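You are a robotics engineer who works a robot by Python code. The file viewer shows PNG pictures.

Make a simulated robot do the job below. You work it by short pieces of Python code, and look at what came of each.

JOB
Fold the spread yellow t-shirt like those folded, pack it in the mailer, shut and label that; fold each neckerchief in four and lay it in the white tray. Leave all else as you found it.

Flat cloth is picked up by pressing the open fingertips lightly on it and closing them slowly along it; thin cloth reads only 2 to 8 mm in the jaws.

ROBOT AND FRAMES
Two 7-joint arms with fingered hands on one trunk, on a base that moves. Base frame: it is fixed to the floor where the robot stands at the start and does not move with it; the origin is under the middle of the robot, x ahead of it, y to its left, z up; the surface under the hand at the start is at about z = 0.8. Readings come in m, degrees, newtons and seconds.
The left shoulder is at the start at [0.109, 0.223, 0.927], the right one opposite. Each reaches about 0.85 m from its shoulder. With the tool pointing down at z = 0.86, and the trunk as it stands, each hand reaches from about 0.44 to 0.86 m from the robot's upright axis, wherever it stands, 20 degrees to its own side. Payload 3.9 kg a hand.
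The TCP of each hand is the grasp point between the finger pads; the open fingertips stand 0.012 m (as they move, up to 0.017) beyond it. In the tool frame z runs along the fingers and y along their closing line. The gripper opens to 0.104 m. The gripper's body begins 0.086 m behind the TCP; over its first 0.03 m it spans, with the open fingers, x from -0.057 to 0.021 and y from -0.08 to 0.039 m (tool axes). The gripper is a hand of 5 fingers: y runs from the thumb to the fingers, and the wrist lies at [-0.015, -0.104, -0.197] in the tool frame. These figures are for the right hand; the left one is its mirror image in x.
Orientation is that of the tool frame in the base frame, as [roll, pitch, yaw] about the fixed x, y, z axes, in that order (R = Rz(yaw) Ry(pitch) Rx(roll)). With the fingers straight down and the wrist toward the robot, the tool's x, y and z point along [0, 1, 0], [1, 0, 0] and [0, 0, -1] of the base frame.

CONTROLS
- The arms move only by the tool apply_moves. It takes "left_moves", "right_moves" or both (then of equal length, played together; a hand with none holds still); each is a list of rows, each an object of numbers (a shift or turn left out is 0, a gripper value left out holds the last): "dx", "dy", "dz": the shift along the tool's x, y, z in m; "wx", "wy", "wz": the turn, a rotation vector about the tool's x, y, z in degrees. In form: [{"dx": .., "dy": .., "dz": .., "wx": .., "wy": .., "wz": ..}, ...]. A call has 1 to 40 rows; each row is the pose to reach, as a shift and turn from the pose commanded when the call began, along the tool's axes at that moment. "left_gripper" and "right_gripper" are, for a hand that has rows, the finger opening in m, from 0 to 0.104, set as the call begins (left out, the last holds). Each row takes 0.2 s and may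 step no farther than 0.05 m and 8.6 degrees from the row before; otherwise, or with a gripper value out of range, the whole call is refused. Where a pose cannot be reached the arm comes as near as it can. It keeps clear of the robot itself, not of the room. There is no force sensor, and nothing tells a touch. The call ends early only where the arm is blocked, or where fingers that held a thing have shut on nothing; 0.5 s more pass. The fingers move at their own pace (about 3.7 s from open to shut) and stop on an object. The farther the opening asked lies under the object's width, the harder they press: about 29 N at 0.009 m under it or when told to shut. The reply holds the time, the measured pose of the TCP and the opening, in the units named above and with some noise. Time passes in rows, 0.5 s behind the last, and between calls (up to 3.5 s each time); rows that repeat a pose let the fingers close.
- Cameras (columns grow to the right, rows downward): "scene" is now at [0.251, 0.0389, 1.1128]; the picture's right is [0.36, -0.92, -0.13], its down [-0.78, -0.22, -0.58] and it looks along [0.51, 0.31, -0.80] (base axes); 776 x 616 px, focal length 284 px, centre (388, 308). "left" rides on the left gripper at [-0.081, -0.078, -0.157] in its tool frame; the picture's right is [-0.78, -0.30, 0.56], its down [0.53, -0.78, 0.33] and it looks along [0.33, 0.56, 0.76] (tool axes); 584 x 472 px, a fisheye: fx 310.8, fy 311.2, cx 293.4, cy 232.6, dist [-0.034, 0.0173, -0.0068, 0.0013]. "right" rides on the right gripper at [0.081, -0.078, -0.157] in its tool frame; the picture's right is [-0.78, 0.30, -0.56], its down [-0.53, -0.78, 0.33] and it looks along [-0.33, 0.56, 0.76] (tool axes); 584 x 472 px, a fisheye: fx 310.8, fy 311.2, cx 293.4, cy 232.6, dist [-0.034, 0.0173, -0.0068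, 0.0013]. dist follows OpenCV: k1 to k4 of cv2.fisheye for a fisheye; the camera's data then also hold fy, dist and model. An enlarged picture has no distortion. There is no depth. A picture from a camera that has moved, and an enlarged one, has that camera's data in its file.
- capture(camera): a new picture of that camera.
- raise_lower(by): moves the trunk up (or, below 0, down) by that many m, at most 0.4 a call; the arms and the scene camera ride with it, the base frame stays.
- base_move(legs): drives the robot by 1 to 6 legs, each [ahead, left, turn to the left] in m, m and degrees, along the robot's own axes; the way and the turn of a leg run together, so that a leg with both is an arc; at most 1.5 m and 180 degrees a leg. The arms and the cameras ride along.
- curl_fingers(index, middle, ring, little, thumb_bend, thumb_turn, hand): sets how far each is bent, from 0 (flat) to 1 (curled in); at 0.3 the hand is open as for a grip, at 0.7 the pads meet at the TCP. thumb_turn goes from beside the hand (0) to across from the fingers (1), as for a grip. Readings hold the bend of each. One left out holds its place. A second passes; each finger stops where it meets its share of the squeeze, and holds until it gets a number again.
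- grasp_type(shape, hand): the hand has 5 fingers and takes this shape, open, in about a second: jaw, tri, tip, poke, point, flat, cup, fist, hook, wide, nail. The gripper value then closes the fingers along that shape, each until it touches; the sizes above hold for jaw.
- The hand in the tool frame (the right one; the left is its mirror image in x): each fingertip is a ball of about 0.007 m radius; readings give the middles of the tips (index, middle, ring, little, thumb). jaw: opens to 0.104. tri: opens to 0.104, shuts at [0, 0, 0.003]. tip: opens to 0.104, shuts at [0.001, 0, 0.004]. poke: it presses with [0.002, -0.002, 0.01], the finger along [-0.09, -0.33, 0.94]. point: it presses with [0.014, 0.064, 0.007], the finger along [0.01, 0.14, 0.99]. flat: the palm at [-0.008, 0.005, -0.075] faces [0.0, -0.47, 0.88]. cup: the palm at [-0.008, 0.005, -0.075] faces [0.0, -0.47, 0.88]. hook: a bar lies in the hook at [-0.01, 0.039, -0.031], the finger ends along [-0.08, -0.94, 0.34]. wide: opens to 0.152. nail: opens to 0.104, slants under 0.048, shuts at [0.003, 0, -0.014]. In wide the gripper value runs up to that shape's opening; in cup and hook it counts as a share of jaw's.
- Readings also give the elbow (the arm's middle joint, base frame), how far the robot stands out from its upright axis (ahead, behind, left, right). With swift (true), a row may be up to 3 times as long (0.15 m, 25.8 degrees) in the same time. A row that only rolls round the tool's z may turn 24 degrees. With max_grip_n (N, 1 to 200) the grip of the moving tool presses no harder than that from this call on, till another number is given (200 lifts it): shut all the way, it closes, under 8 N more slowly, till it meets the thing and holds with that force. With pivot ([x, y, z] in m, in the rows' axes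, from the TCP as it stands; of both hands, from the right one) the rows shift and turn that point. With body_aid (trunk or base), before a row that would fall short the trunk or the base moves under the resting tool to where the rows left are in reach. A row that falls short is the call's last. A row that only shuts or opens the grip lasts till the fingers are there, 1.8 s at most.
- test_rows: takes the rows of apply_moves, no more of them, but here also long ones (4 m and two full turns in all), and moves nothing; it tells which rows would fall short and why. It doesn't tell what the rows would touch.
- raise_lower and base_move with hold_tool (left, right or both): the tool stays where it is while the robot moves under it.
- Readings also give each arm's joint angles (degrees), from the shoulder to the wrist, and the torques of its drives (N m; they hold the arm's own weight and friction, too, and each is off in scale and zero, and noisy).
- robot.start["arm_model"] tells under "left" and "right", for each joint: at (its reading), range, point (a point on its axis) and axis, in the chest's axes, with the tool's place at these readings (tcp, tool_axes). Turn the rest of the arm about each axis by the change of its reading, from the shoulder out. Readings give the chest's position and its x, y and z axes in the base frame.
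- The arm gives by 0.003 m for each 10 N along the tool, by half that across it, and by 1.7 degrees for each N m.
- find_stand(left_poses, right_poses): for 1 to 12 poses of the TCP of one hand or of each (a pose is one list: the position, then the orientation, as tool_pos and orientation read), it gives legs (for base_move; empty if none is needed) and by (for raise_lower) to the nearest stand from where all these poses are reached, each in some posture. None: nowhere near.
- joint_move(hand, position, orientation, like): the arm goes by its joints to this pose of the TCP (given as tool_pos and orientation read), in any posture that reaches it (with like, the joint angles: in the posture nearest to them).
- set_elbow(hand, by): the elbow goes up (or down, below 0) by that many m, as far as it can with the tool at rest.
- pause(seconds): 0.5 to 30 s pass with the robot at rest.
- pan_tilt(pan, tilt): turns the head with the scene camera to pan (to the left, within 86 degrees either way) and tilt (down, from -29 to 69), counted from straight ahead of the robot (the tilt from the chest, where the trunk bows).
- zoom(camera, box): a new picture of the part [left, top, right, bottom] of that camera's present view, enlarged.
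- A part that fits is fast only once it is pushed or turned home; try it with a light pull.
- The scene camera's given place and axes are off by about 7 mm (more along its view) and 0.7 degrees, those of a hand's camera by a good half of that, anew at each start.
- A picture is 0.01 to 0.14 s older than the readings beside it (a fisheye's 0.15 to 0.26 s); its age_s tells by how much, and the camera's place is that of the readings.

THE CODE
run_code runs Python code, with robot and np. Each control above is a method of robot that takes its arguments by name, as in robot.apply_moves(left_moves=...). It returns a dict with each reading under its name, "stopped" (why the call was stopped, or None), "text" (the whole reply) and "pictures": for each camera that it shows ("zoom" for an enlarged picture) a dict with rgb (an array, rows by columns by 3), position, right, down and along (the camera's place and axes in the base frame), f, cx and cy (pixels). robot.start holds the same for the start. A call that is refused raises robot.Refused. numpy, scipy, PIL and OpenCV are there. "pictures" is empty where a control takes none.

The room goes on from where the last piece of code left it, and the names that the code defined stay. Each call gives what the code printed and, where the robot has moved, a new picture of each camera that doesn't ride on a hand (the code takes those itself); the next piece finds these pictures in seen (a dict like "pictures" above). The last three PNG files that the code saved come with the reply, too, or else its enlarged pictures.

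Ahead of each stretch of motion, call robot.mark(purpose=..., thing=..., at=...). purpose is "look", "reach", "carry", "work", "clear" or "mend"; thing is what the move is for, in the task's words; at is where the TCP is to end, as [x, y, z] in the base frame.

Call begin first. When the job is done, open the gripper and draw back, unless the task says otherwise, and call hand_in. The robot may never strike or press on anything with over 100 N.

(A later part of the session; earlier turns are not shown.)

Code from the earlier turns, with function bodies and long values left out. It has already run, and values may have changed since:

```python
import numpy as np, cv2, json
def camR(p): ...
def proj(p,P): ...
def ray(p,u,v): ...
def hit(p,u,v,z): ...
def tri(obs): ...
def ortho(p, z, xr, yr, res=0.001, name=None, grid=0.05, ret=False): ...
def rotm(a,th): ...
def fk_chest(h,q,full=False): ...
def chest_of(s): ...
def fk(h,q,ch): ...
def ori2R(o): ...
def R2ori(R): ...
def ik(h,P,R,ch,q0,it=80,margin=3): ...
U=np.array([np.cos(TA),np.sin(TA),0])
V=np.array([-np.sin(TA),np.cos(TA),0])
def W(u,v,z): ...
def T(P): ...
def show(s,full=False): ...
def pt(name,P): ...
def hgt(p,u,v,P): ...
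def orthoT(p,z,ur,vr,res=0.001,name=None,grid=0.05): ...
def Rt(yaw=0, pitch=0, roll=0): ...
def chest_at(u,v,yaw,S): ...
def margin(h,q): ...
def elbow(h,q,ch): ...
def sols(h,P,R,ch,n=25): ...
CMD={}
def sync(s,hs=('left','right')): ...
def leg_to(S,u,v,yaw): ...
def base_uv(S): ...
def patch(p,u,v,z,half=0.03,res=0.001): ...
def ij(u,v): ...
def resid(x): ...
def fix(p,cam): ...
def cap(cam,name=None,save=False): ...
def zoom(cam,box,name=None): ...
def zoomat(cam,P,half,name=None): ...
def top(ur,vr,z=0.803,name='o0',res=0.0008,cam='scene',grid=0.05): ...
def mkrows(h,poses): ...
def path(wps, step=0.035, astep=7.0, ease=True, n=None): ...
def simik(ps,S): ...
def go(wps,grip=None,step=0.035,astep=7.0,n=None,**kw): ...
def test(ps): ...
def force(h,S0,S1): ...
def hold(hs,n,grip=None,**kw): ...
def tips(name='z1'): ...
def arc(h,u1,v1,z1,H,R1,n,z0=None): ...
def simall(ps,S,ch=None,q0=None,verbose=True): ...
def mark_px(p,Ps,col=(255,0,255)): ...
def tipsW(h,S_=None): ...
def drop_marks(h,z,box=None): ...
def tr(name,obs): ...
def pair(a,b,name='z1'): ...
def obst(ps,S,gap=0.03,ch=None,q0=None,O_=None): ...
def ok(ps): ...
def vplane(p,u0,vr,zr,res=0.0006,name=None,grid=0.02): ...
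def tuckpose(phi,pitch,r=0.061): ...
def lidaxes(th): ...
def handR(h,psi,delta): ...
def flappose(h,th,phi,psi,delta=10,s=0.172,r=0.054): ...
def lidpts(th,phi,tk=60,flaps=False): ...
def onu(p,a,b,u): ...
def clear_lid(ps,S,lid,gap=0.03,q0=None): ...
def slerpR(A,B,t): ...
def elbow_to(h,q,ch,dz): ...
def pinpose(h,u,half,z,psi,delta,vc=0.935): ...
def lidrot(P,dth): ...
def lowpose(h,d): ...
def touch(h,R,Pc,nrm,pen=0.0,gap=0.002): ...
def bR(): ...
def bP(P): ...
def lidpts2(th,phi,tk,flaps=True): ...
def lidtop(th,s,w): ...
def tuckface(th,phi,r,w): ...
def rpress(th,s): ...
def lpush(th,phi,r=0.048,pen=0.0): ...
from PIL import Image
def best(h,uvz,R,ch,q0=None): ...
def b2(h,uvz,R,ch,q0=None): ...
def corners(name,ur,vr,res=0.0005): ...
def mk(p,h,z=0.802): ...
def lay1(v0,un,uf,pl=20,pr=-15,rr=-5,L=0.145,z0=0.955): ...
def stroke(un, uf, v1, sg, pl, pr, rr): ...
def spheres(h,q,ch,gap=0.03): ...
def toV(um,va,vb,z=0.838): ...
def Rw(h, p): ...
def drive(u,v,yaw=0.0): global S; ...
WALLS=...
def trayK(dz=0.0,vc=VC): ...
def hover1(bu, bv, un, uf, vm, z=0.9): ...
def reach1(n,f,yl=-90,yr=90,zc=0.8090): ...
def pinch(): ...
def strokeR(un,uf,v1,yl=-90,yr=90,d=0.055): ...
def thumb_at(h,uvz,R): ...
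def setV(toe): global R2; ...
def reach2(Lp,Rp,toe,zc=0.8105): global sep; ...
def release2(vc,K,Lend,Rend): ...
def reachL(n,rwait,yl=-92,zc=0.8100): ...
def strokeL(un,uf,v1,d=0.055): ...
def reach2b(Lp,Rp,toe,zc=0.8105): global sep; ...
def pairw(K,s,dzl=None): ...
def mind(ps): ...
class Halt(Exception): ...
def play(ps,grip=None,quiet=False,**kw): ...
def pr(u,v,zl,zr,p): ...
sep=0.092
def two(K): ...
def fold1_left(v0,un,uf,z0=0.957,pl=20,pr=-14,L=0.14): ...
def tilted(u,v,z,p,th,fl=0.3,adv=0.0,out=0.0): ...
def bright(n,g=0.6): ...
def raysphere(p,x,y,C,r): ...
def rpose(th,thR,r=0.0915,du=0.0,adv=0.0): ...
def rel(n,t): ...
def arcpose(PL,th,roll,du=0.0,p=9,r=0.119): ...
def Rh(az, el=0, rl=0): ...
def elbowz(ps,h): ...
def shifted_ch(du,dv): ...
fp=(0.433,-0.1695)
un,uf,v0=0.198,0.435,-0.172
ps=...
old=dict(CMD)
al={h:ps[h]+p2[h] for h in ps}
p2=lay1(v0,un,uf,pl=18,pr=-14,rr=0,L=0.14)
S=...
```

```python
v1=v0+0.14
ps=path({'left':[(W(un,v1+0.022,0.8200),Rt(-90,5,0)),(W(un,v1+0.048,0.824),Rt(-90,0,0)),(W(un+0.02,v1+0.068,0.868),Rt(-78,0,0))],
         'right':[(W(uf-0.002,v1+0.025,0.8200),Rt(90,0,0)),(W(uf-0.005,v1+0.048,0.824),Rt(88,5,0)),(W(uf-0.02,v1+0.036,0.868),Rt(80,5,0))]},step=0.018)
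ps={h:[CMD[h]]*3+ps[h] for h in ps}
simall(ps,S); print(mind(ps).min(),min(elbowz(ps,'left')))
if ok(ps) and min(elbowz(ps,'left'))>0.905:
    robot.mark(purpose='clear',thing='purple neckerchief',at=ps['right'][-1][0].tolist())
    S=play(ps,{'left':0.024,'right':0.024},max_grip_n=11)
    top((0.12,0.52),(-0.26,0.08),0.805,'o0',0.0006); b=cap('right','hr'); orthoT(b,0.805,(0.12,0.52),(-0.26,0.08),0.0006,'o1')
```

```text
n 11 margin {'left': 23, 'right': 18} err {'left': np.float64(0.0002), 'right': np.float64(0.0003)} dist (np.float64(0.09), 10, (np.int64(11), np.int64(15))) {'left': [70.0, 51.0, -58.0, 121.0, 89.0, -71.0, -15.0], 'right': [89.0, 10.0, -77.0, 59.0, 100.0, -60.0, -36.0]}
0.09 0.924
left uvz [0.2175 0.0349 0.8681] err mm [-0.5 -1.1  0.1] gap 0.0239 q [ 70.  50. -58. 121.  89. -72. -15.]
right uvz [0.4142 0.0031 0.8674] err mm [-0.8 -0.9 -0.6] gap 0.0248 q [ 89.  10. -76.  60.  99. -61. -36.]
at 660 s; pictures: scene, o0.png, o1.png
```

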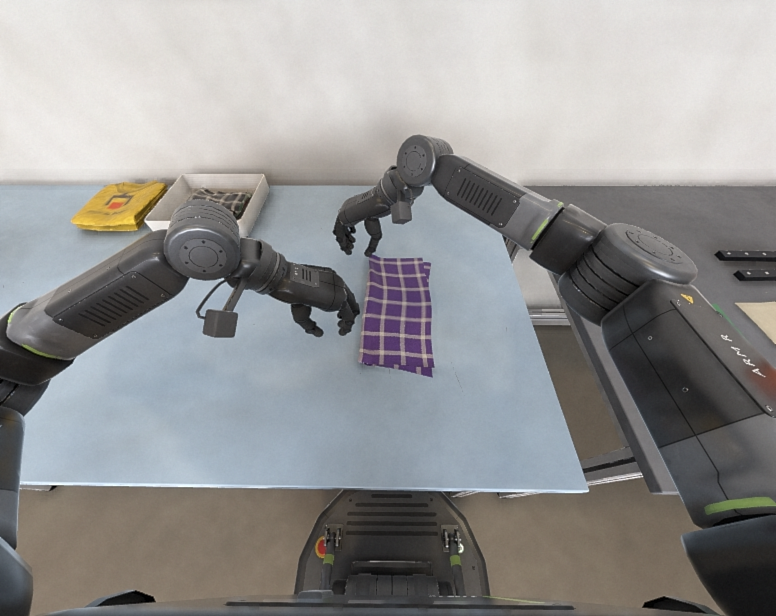

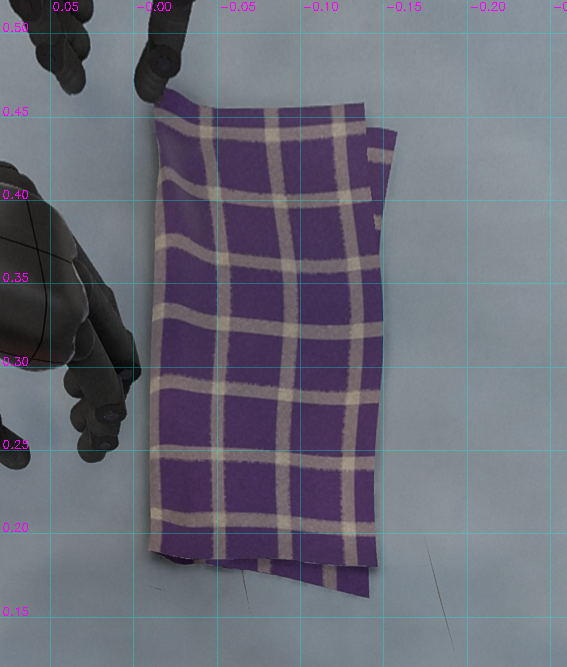

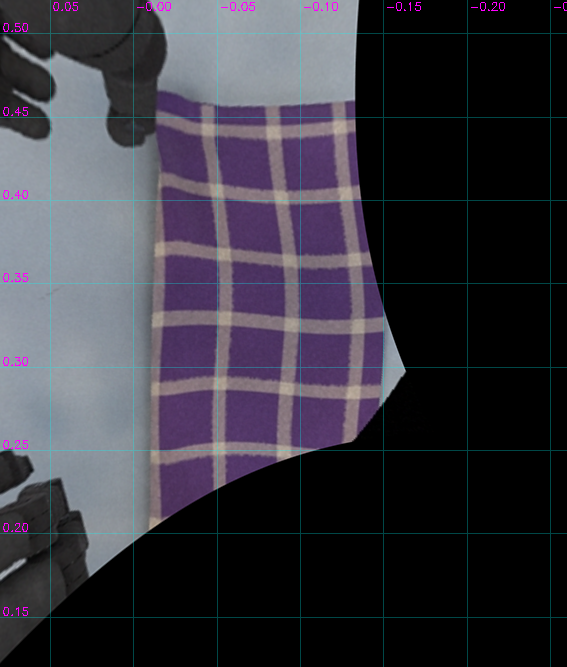

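```python
Lp,Rp=(0.3135,-0.0315),(0.3135,-0.1205)
ps=reach2b(Lp,Rp,17.5,zc=0.8102)
q=simall(ps,S); print(mind(ps),min(elbowz(ps,'right')),min(elbowz(ps,'left')))
if ok(ps) and mind(ps).min()>=-0.011 and min(elbowz(ps,'right')+elbowz(ps,'left'))>0.905:
    robot.mark(purpose='reach',thing='purple neckerchief',at=W(*Rp,0.8102).tolist())
    S=play(ps,{'left':0.054,'right':0.054})
    for h in ps: print(h,np.round(T(tipsW(h)),4).tolist())
    top((0.12,0.52),(-0.26,0.08),0.805,'o0',0.0006); a=cap('left','hl'); b=cap('right','hr'); Image.fromarray(np.hstack([mk(a,'left'),mk(b,'right')])).save('z2.png')
```

```text
sep 0.089 angle -0.0
n 12 margin {'left': 23, 'right': 27} err {'left': np.float64(0.0002), 'right': np.float64(0.0)} dist (np.float64(-0.008), 11, (np.int64(15), np.int64(15))) {'left': [63.0, 35.0, -64.0, 115.0, 40.0, -72.0, 56.0], 'right': [82.0, 40.0, -87.0, 116.0, 43.0, -62.0, 71.0]}
[ 0.097  0.099  0.098  0.1    0.102  0.091  0.077  0.071  0.058  0.025
 -0.008 -0.008] 1.003 0.925
left uvz [ 0.3127 -0.0338  0.8145] err mm [-0.8 -2.3  4.3] gap 0.053 q [ 64.  34. -64. 115.  40. -73.  56.]
right uvz [ 0.3126 -0.1217  0.8141] err mm [-0.9 -1.2  3.9] gap 0.053 q [ 81.  40. -84. 116.  44. -62.  70.]
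left [[0.3435, -0.0508, 0.8136], [0.348, -0.0344, 0.8104], [0.3536, -0.0189, 0.8106], [0.3599, -0.0016, 0.8209], [0.2789, -0.0238, 0.8093]]
right [[0.3436, -0.1048, 0.814], [0.3484, -0.1206, 0.8104], [0.3542, -0.1377, 0.8106], [0.3608, -0.1521, 0.8198], [0.2801, -0.1312, 0.8094]]
at 663 s; pictures: scene, o0.png, z2.png
```

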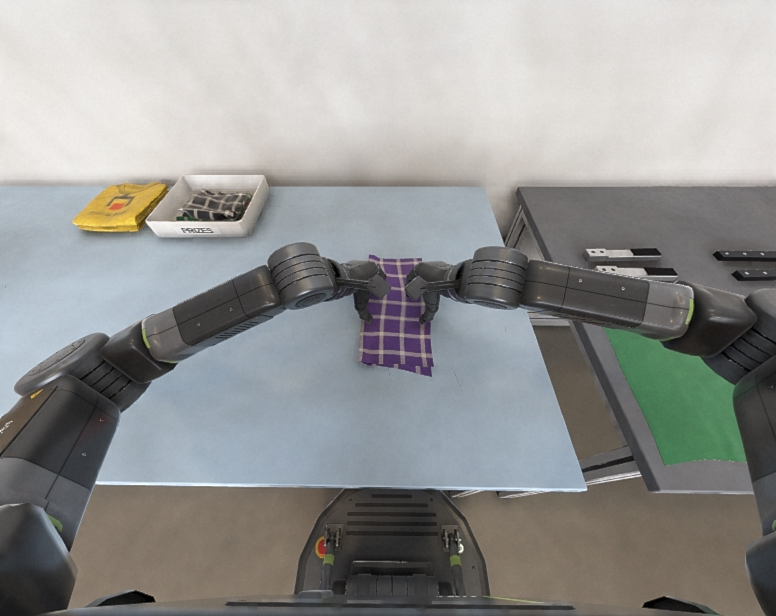

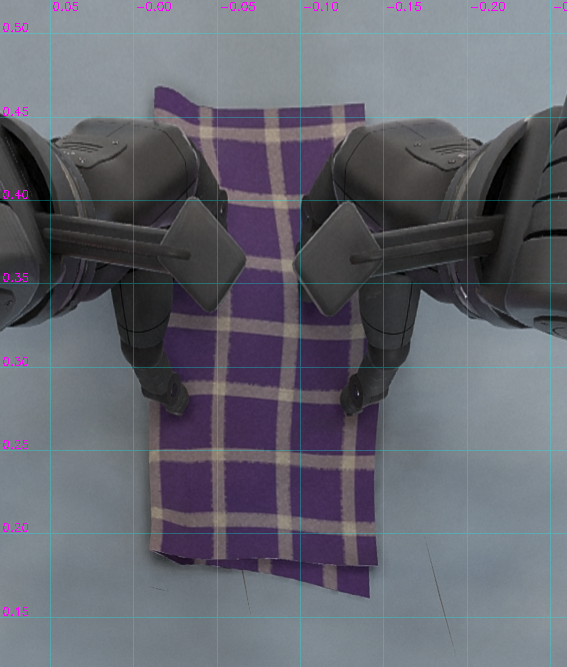

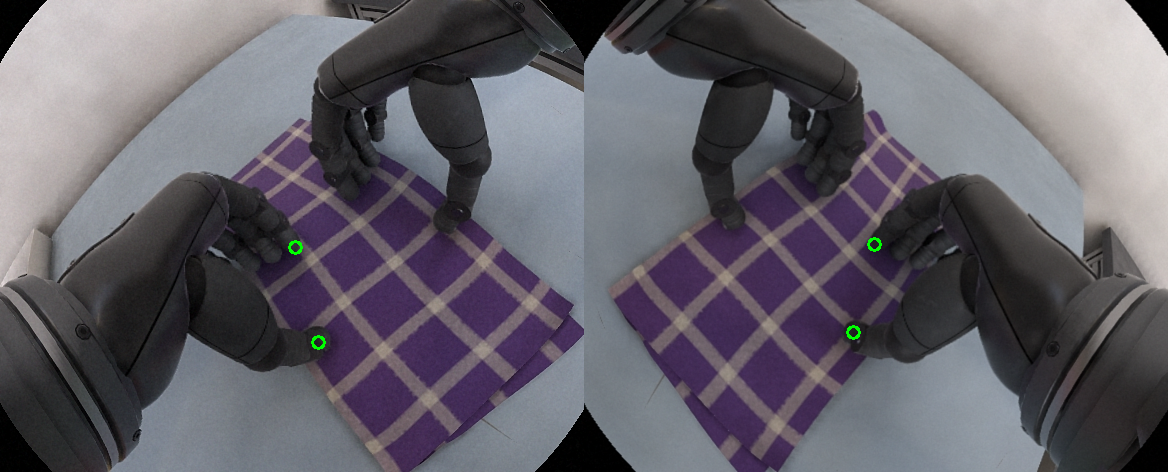

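```python
robot.mark(purpose='work',thing='purple neckerchief',at=W(*Rp,0.8102).tolist())
S=hold(['left','right'],1,{'left':0.0,'right':0.0},max_grip_n=7)
print(S['clock'],S['left_fingertips'],S['right_fingertips']); tips('z1')
top((0.12,0.52),(-0.26,0.08),0.805,'o0',0.0006)
a=cap('left','hl'); b=cap('right','hr'); pair(a,b,'z2')
```

```text
left uvz [ 0.3137 -0.0354  0.8139] err mm [ 0.2 -3.9  3.7] gap 0.0 q [ 64.  34. -64. 115.  40. -72.  56.]
right uvz [ 0.3139 -0.12    0.815 ] err mm [0.4 0.5 4.8] gap 0.0 q [ 81.  40. -84. 116.  43. -62.  70.]
666.1 [[-0.007, 0.0035, 0.0042], [0.0109, 0.0059, 0.0032], [0.027, 0.0, -0.0003], [0.0429, 0.0019, -0.0131], [-0.0006, -0.0089, 0.0027]] [[0.0061, 0.0016, 0.0037], [-0.0099, 0.0009, 0.0034], [-0.0272, -0.0002, -0.0001], [-0.0433, 0.0017, -0.0122], [-0.0002, -0.0122, 0.0041]]
at 666 s; pictures: scene, z1.png, o0.png, z2.png
```

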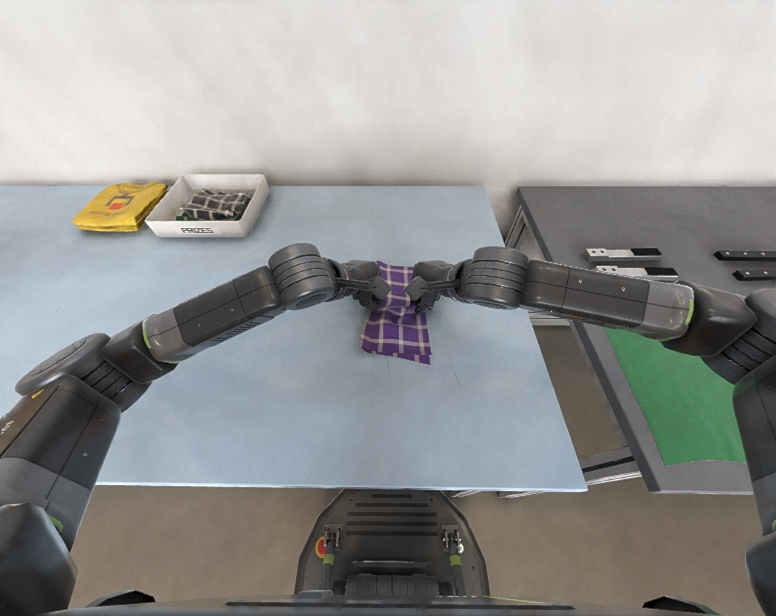

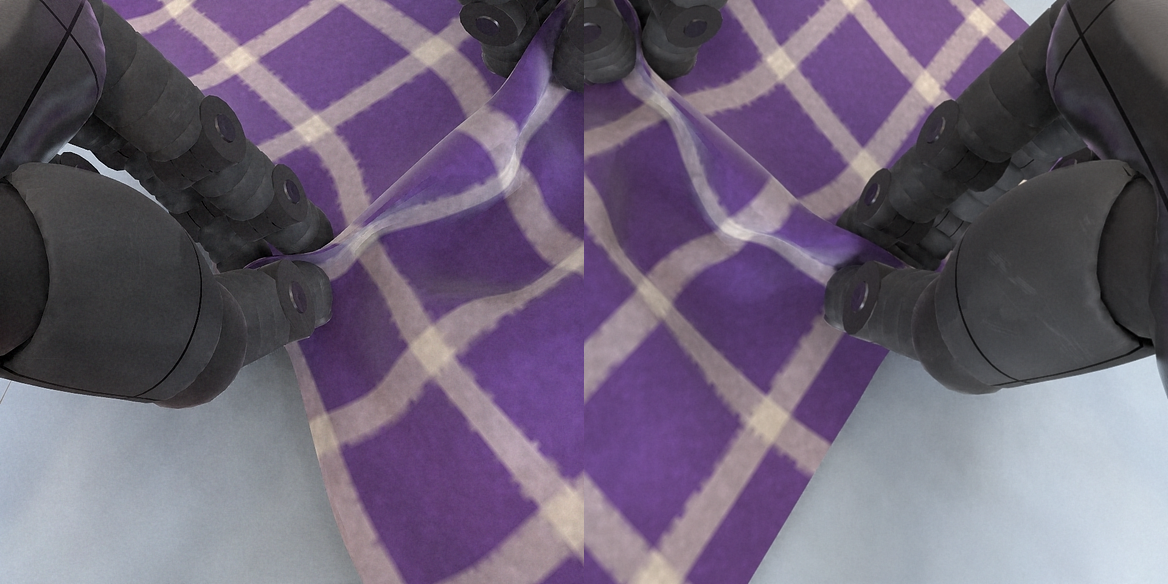

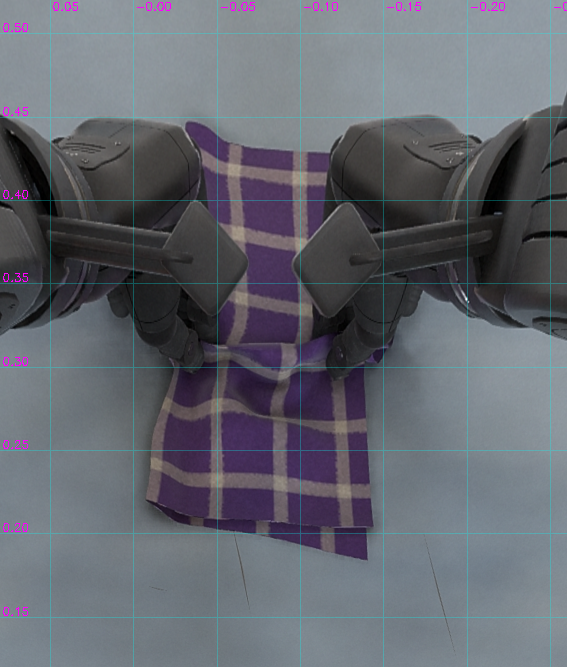

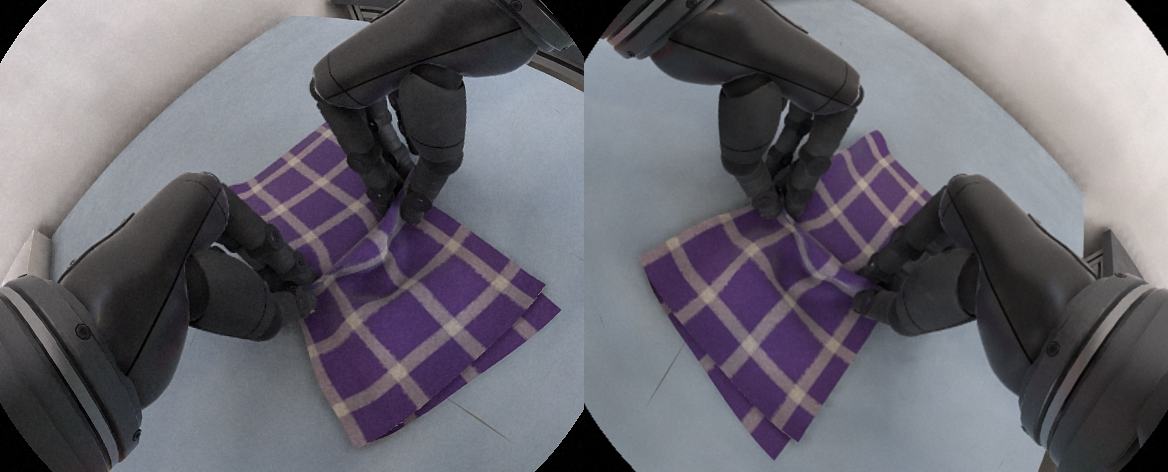

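```python
ps=path({h:[(CMD[h][0]+np.array([0,0,0.075]),CMD[h][1])] for h in ('left','right')},step=0.02)
robot.mark(purpose='work',thing='purple neckerchief',at=ps['right'][-1][0].tolist())
S=play(ps,{'left':0.0,'right':0.0},max_grip_n=11)
za=zoom('left',[250,130,530,410],'za'); zb=zoom('right',[50,130,330,410],'zb'); pair(za,zb,'z1'); z3=zoom('scene',[335,250,465,380],'z3')
```

```text
left uvz [ 0.3128 -0.0347  0.8859] err mm [-0.7 -3.2  0.7] gap 0.0 q [ 72.  34. -60. 117.  49. -81.  57.]
right uvz [ 0.3128 -0.1214  0.8854] err mm [-0.7 -0.9  0.2] gap 0.0 q [ 89.  41. -80. 118.  54. -68.  68.]
at 668 s; pictures: scene, zb.png, z1.png, z3.png
```

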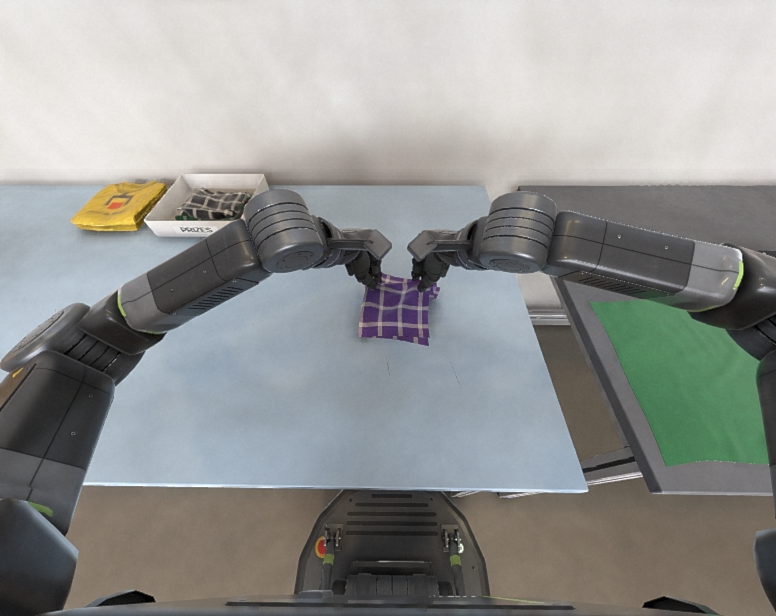

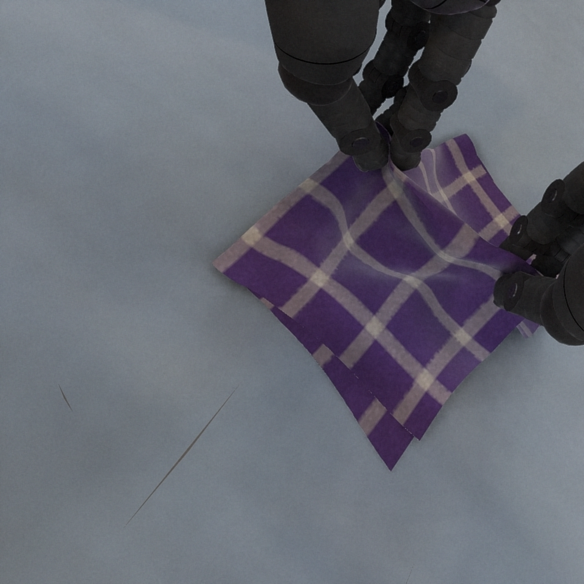

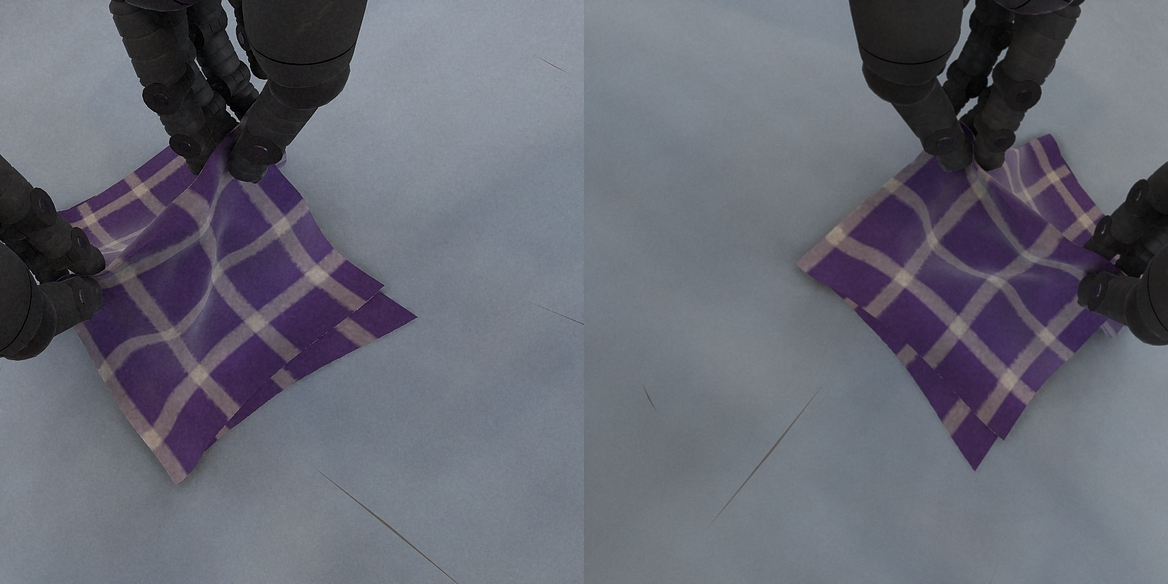

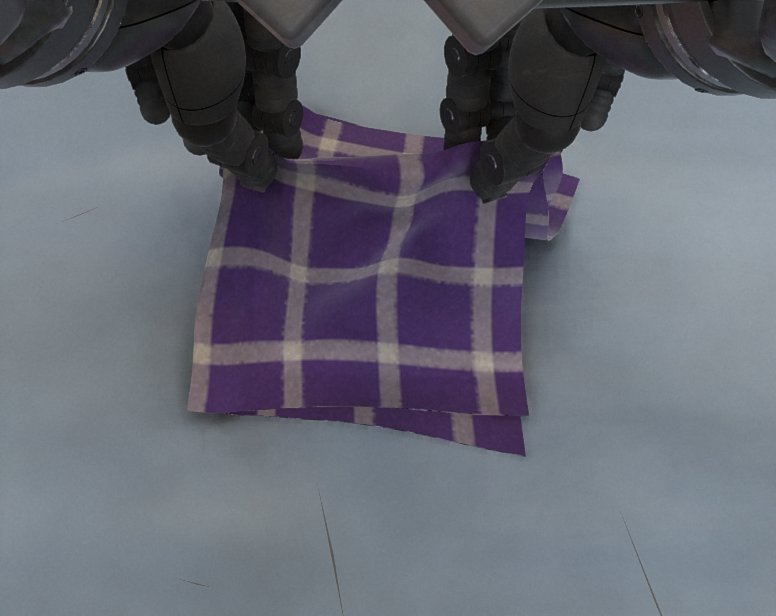

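```python
ps=path(pairw([(0.322,-0.076,0.94,1),(0.345,-0.072,1.02,4)],sep),step=0.024)
simall(ps,S); print(mind(ps).min(),elbowz(ps,'right')[-1],elbowz(ps,'left')[-1])
if ok(ps):
    robot.mark(purpose='work',thing='purple neckerchief',at=ps['right'][-1][0].tolist())
    S=play(ps)
    za=zoom('left',[270,180,490,400],'za'); zb=zoom('right',[90,170,310,390],'zb'); pair(za,zb,'z1'); z3=zoom('scene',[315,160,465,330],'z3')
    print(T(S['left_elbow']),T(S['right_elbow']))
```

```text
n 7 margin {'left': 27, 'right': 26} err {'left': np.float64(0.0002), 'right': np.float64(0.0002)} dist (np.float64(-0.008), 6, (np.int64(15), np.int64(15))) {'left': [87.0, 30.0, -53.0, 109.0, 60.0, -88.0, 51.0], 'right': [103.0, 36.0, -73.0, 109.0, 68.0, -76.0, 60.0]}
-0.008 1.103 1.033
left uvz [ 0.3445 -0.031   1.0197] err mm [-0.5 -3.5 -0.3] gap 0.0 q [ 88.  29. -53. 109.  60. -89.  52.]
right uvz [ 0.3439 -0.118   1.0194] err mm [-1.1 -1.5 -0.6] gap 0.0 q [102.  37. -72. 110.  68. -76.  60.]
[0.15434147 0.29562469 1.035     ] [ 0.14547228 -0.47636128  1.102     ]
at 671 s; pictures: scene, zb.png, z1.png, z3.png
```

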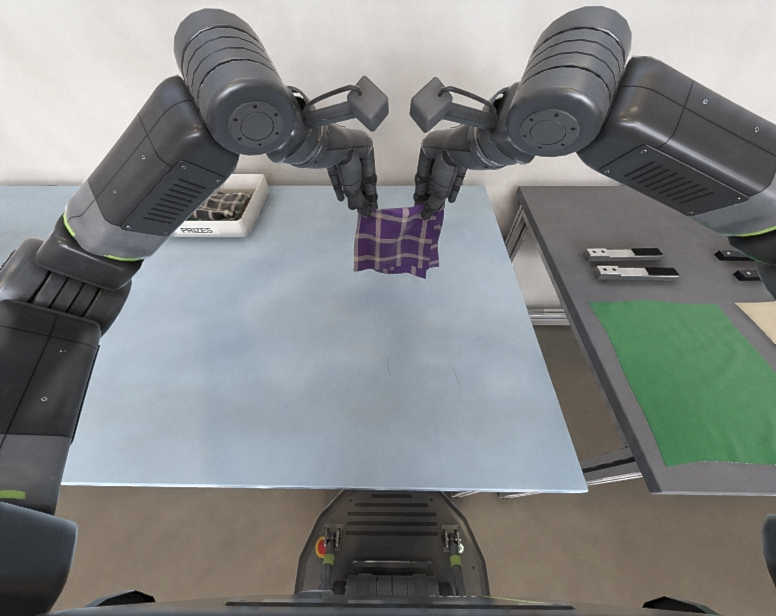

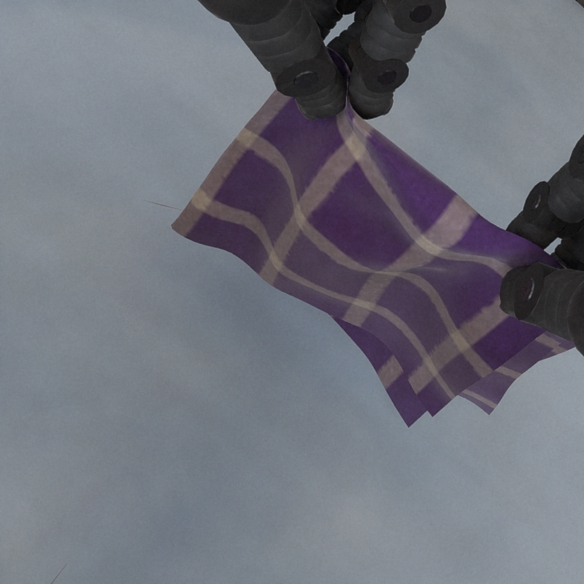

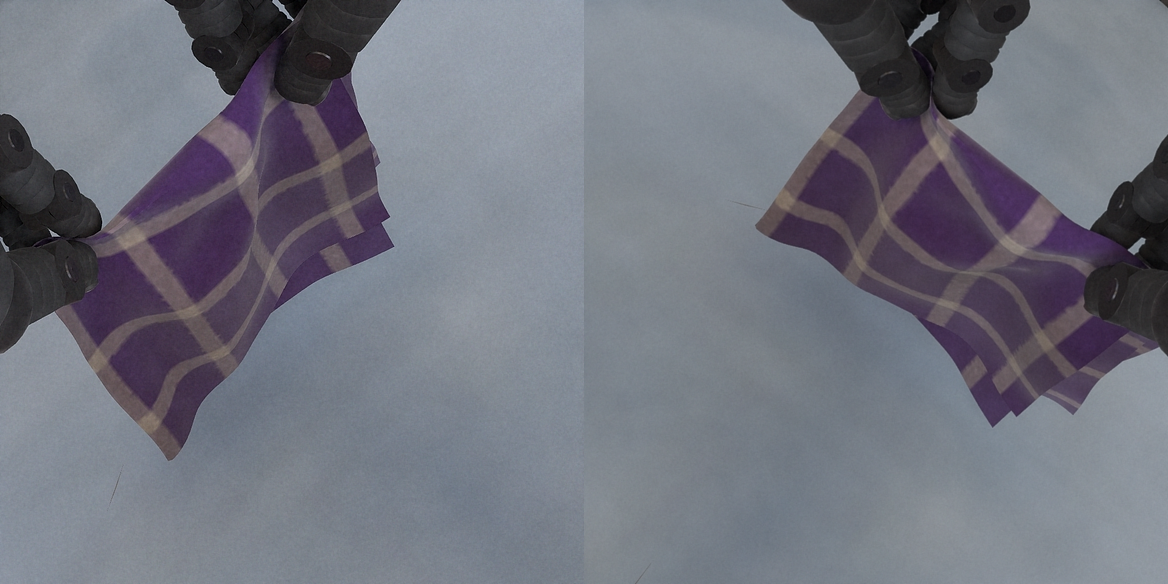

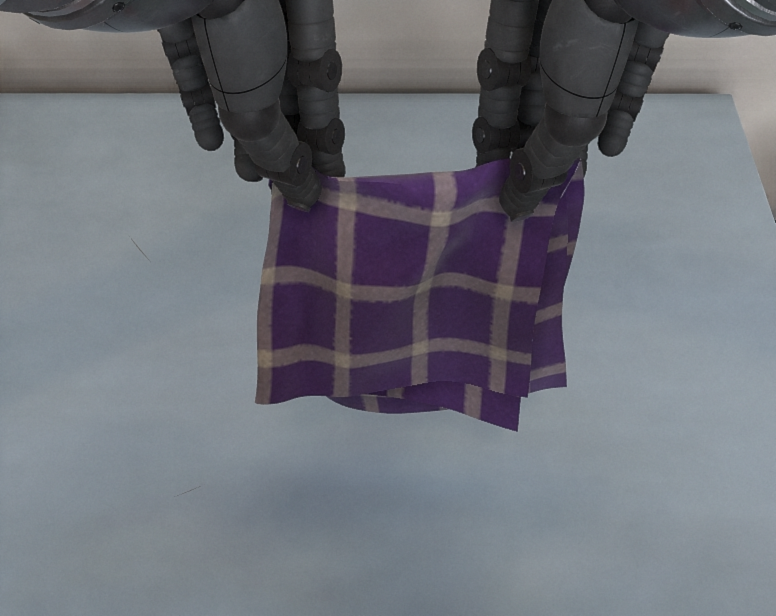

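```python
bu,bv,by=base_uv(S); du,dv=-0.135-bu,0.40-bv; ch2=shifted_ch(du,dv)
old=dict(CMD)
for h in CMD: CMD[h]=(CMD[h][0]+du*U+dv*V,CMD[h][1])
vc=0.42
K=[(0.54,vc,1.02,19),(0.655,vc,1.005,31),(0.712,vc,0.985,37),(0.708,vc,0.955,36),(0.685,vc,0.922,29),(0.652,vc,0.892,19),(0.62,vc,0.862,9),(0.595,vc,0.865,-4),(0.58,vc,0.90,-2)]
wp=pairw(K,sep); wp['left'].append((W(0.49,vc+0.10,0.95),Rt(-25,0,-6))); wp['right'].append((W(0.50,vc-0.10,0.95),Rt(25,0,6)))
ps=path(wp,step=0.028); CMD.update(old)
q=np.array(S['left_joint angles']); out=[]
for P,R in ps['left']:
    q,e=ik('left',P,R,ch2,q); c,r=spheres('left',q,ch2); out.append(np.round(T(c[25]),2).tolist())
print(out[::2],out[-1])
obst(ps,S,0.0,ch=ch2,O_={'mailer':[[0.0,0.32],[0.76,1.11],[0.8,0.94]]})
```

```text
[[0.2, 0.78, 1.03], [0.2, 0.77, 1.03], [0.21, 0.76, 1.03], [0.21, 0.74, 1.03], [0.22, 0.71, 1.02], [0.23, 0.67, 1.03], [0.24, 0.64, 1.03], [0.23, 0.66, 1.01], [0.23, 0.67, 1.0], [0.23, 0.67, 1.01], [0.23, 0.68, 1.02], [0.22, 0.71, 1.03], [0.2, 0.76, 1.02]] [0.2, 0.77, 1.02]
left {'mailer': (0.038, 25, 25)}
right {}
at 671 s; pictures: none, as the robot has not moved
```

```python
robot.mark(purpose='carry',thing='purple neckerchief',at=W(0.712,0.378,0.985).tolist())
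drive(-0.135,0.40)
print(T(S['left_elbow']))
vc=0.422
ps=path(pairw([(0.54,vc,1.02,19),(0.655,vc,1.005,31),(0.712,vc,0.982,38)],sep),step=0.028)
simall(ps,S); print(mind(ps).min(),min(elbowz(ps,'left'))); obst(ps,S,0.0,O_=WALLS)
if ok(ps) and min(elbowz(ps,'left'))>0.995:
    S=play(ps)
    za=zoom('left',[230,150,520,440],'za'); zb=zoom('right',[60,150,350,440],'zb'); pair(za,zb,'z1'); bright('z1',0.8); z3=zoom('scene',[310,110,450,270],'z3'); bright('z3',0.8)
    print(T(S['left_elbow']),T(S['right_elbow']))
```

```text
None [-0.134  0.39  -0.3  ] -0.3 674.4
left [0.3945 0.4235 1.0198] 0.0
right [0.3919 0.3366 1.0197] 0.0
[0.21193911 0.75412934 1.035     ]
n 13 margin {'left': 29, 'right': 23} err {'left': np.float64(0.0002), 'right': np.float64(0.0001)} dist (np.float64(-0.01), 0, (np.int64(15), np.int64(15))) {'left': [87.0, 11.0, -56.0, 40.0, 53.0, -24.0, 4.0], 'right': [95.0, 0.0, -79.0, 27.0, 60.0, -17.0, 17.0]}
-0.01 1.02
left {'wall': (0.045, 12, 2)}
right {'wall': (0.045, 12, 2)}
left uvz [0.7128 0.4669 0.9832] err mm [0.8 0.4 1.2] gap 0.0 q [ 86.  11. -55.  41.  51. -25.   5.]
right uvz [0.7139 0.3795 0.9823] err mm [1.9 2.  0.3] gap 0.0 q [ 94.   0. -78.  28.  58. -17.  17.]
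[0.23975674 0.65500225 1.023     ] [0.24217925 0.17853701 1.061     ]
at 680 s; pictures: scene, zb.png, z1.png, z3.png
```

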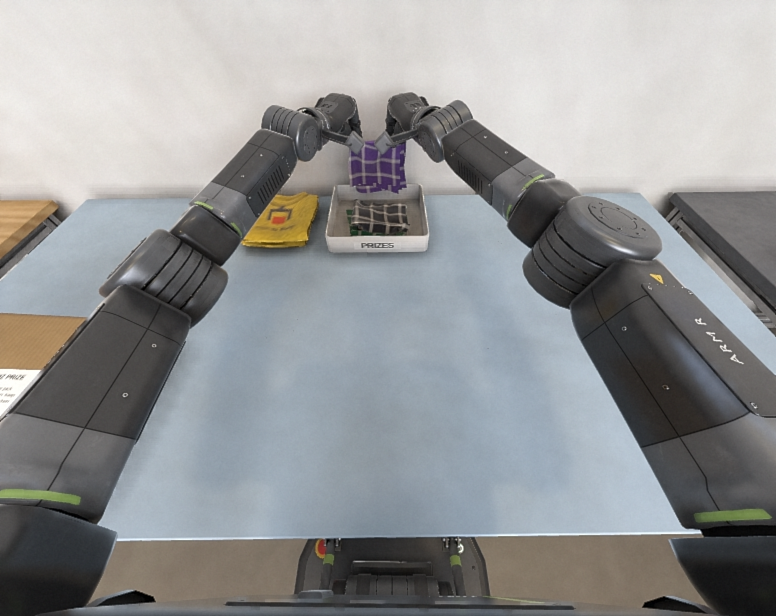

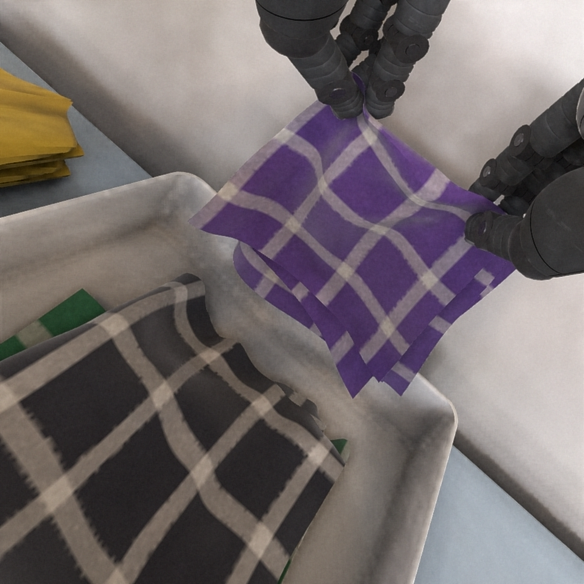

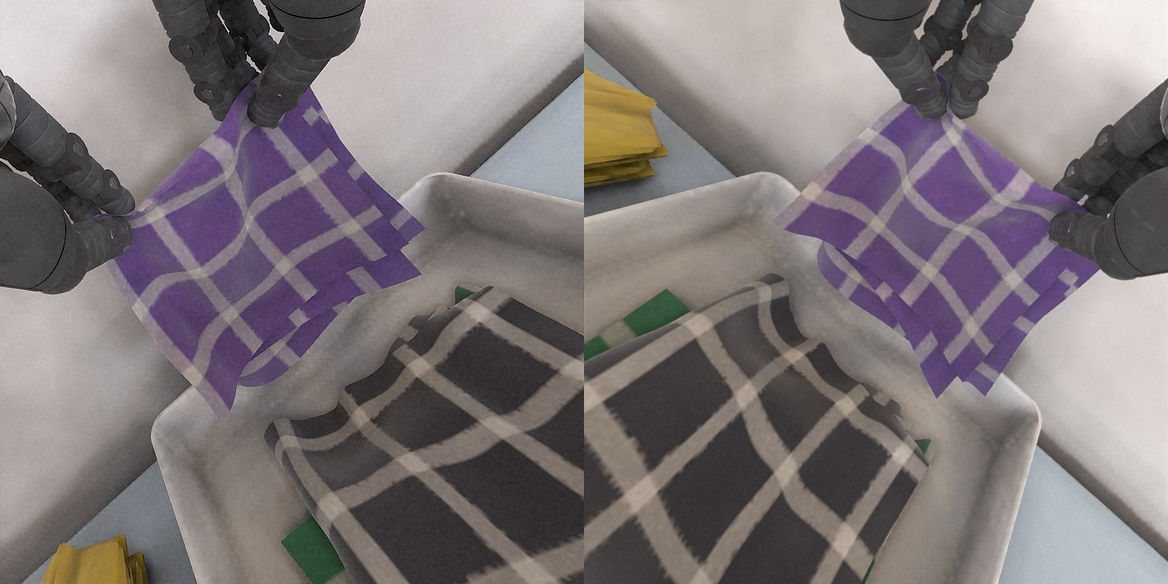

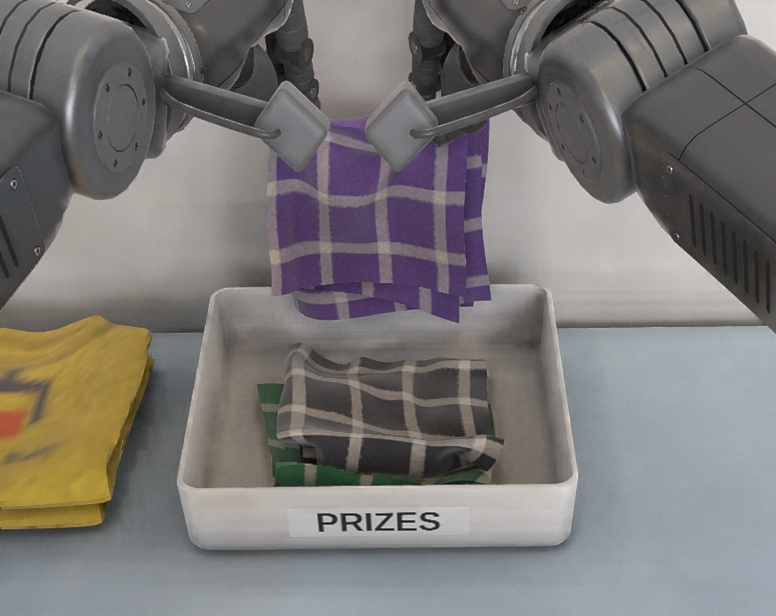

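```python
tr('near-left',[(za,224,417),(zb,190,220),(z3,273,295)])
tr('inner near corner',[(za,421,274),(zb,352,398),(z3,459,322)])
tr('outer near corner',[(za,410,243),(zb,378,380),(z3,466,292)])
tr('outer far corner',[(za,423,228),(zb,402,396),(z3,490,300)])
tr('far hem left',[(za,252,385),(zb,236,268),(z3,305,314)])
```

```text
near-left [0.6924 0.4879 0.8753] [0.0016 0.0011 0.0009]
inner near corner [0.7049 0.3649 0.8465] [0.0006 0.0006 0.0001]
outer near corner [0.7022 0.3617 0.8695] [0.0013 0.0008 0.0008]
outer far corner [0.7178 0.3431 0.8549] [0.0018 0.0021 0.0005]
far hem left [0.7305 0.4708 0.8358] [0.0009 0.0039 0.0031]
at 680 s; pictures: none, as the robot has not moved
```

```python
vc=0.421
ps=path(pairw([(0.704,vc,0.955,37),(0.678,vc,0.922,30),(0.644,vc,0.890,20),(0.607,vc,0.857,9)],sep),step=0.018)
simall(ps,S); print(mind(ps).min(),min(elbowz(ps,'left'))); obst(ps,S,0.0,O_=WALLS)
if ok(ps) and min(elbowz(ps,'left'))>0.97:
    robot.mark(purpose='carry',thing='purple neckerchief',at=ps['right'][-1][0].tolist())
    S=play(ps)
    za=zoom('left',[180,60,500,380],'za'); zb=zoom('right',[80,60,400,380],'zb'); pair(za,zb,'z1'); bright('z1',0.8); z3=zoom('scene',[315,160,445,270],'z3'); bright('z3',0.8)
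    print(T(S['left_elbow']),T(S['right_elbow']))
```

```text
n 11 margin {'left': 34, 'right': 24} err {'left': np.float64(0.0003), 'right': np.float64(0.0003)} dist (np.float64(-0.008), 10, (np.int64(15), np.int64(15))) {'left': [78.0, 18.0, -57.0, 59.0, 54.0, -52.0, 18.0], 'right': [88.0, 11.0, -78.0, 52.0, 62.0, -43.0, 29.0]}
-0.008 0.976
left {'front': (0.045, 10, 6), 'left': (0.025, 10, 3), 'wall': (0.047, 0, 2), 'stack': (0.046, 10, 3)}
right {'front': (0.045, 10, 6), 'right': (0.03, 10, 3), 'wall': (0.047, 0, 2)}
left uvz [0.6069 0.4648 0.8566] err mm [-0.1 -0.7 -0.4] gap 0.0 q [ 78.  19. -58.  60.  54. -51.  19.]
right uvz [0.607  0.3774 0.8565] err mm [ 0.   0.9 -0.5] gap 0.0 q [ 88.  12. -78.  53.  62. -43.  30.]
[0.22072217 0.69723595 0.978     ] [0.23495456 0.11592068 1.023     ]
at 682 s; pictures: scene, zb.png, z1.png, z3.png
```

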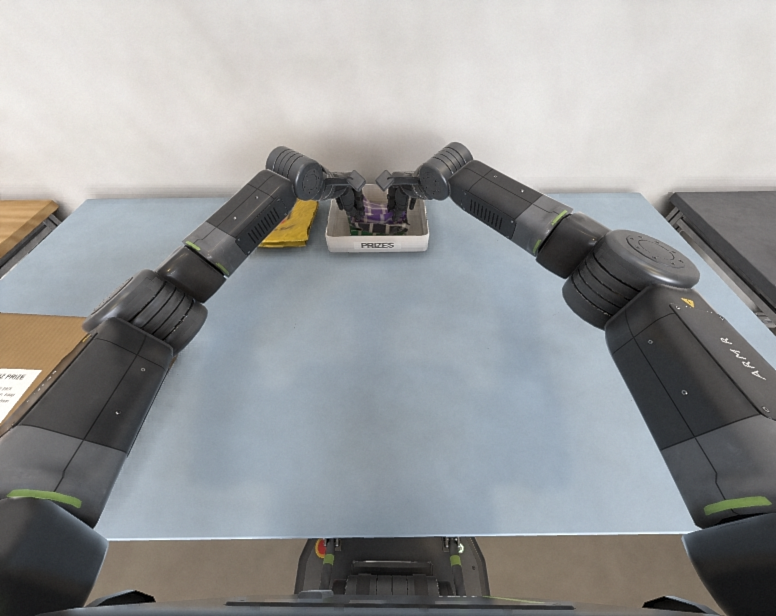

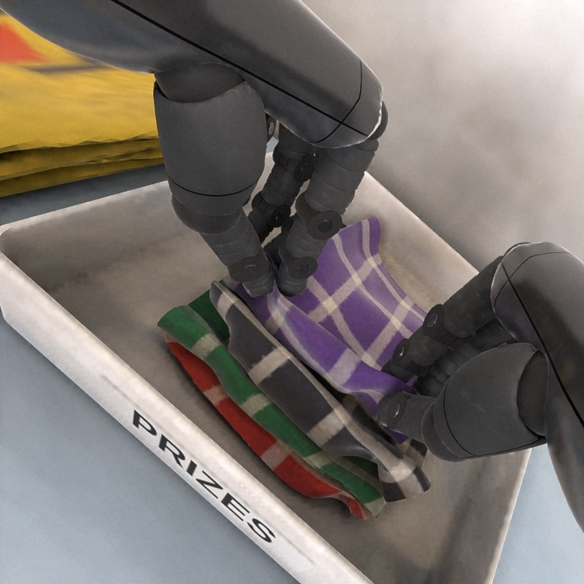

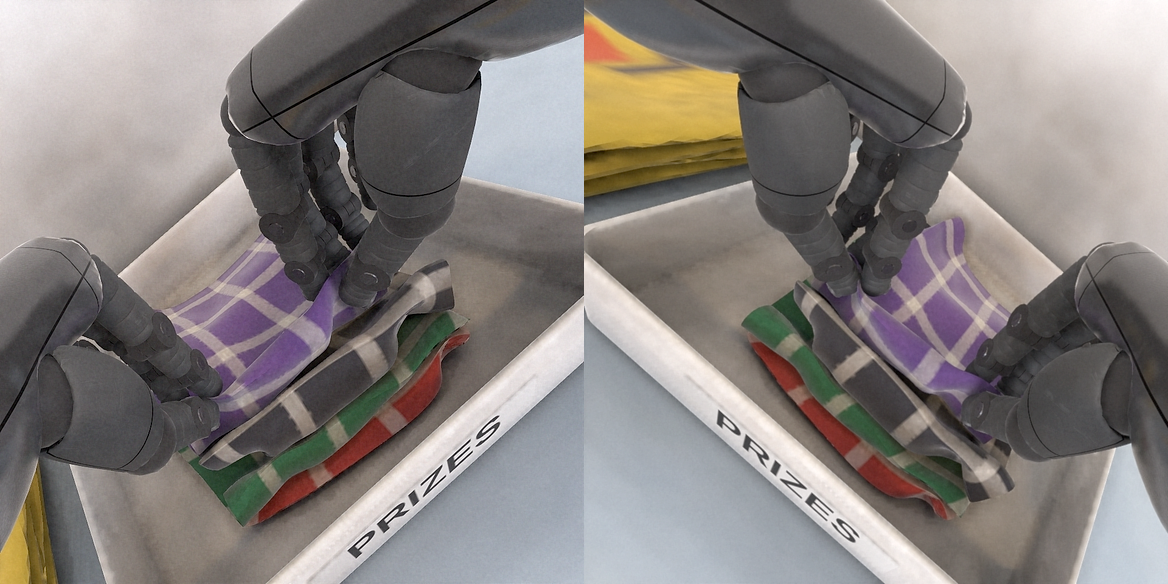

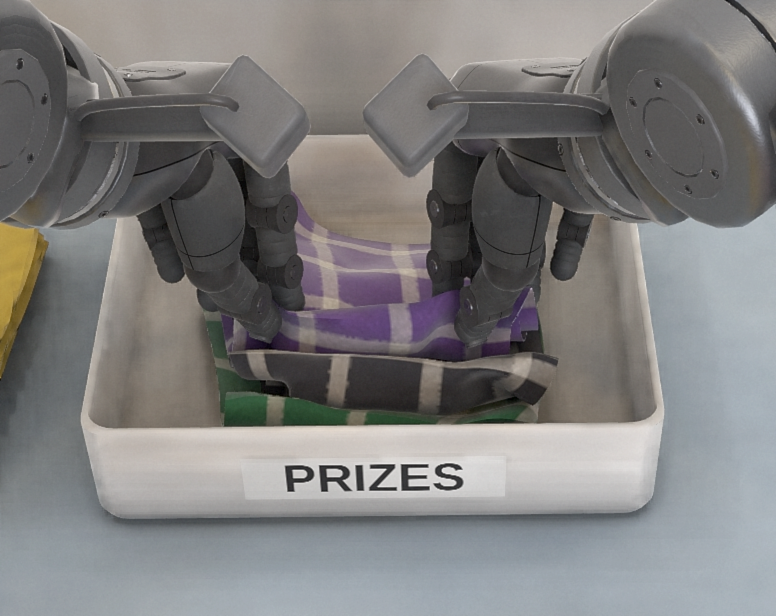

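```python
ps=release2(vc,[(0.598,vc,0.860,3),(0.586,vc,0.863,-3),(0.575,vc,0.873,-5),(0.569,vc,0.90,-2)],(0.50,vc+0.085,0.97),(0.50,vc-0.10,0.97))
simall(ps,S); print(mind(ps).min(),elbowz(ps,'left')); obst(ps,S,0.016,O_={**WALLS,'mailer':[[0.0,0.32],[0.76,1.11],[0.8,0.94]]})
if ok(ps) and min(elbowz(ps,'left'))>0.97:
    robot.mark(purpose='clear',thing='purple neckerchief',at=ps['right'][-1][0].tolist())
    S=play(ps,{'left':0.016,'right':0.016})
    za=zoom('left',[230,110,410,290],'za'); zb=zoom('right',[175,110,355,290],'zb'); pair(za,zb,'z1'); bright('z1',0.8); z3=zoom('scene',[315,165,445,265],'z3'); bright('z3',0.8)
    print(T(S['left_elbow']),T(S['right_elbow']))
```

```text
n 15 margin {'left': 35, 'right': 31} err {'left': np.float64(0.0002), 'right': np.float64(0.0002)} dist (np.float64(-0.008), 9, (np.int64(15), np.int64(15))) {'left': [87.0, 30.0, -55.0, 80.0, 67.0, -80.0, 20.0], 'right': [99.0, 26.0, -75.0, 77.0, 76.0, -70.0, 28.0]}
-0.008 [0.977, 0.977, 0.977, 0.984, 0.994, 0.999, 1.003, 1.003, 1.005, 1.007, 1.009, 1.015, 1.021, 1.028, 1.031]
left {'front': (0.025, 6, 4), 'left': (0.028, 0, 3), 'stack': (0.048, 0, 3), 'mailer': (0.029, 0, 25)}
right {'front': (0.025, 6, 4), 'right': (0.033, 4, 3)}
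left uvz [0.5008 0.5059 0.9699] err mm [ 0.8 -0.1 -0.1] gap 0.0152 q [ 87.  30. -54.  80.  67. -80.  20.]
right uvz [0.5003 0.3205 0.9695] err mm [ 0.3 -0.5 -0.5] gap 0.0174 q [ 99.  27. -74.  78.  76. -70.  28.]
[0.20940954 0.75753541 1.031     ] [0.21447724 0.03201193 1.084     ]
at 686 s; pictures: scene, zb.png, z1.png, z3.png
```

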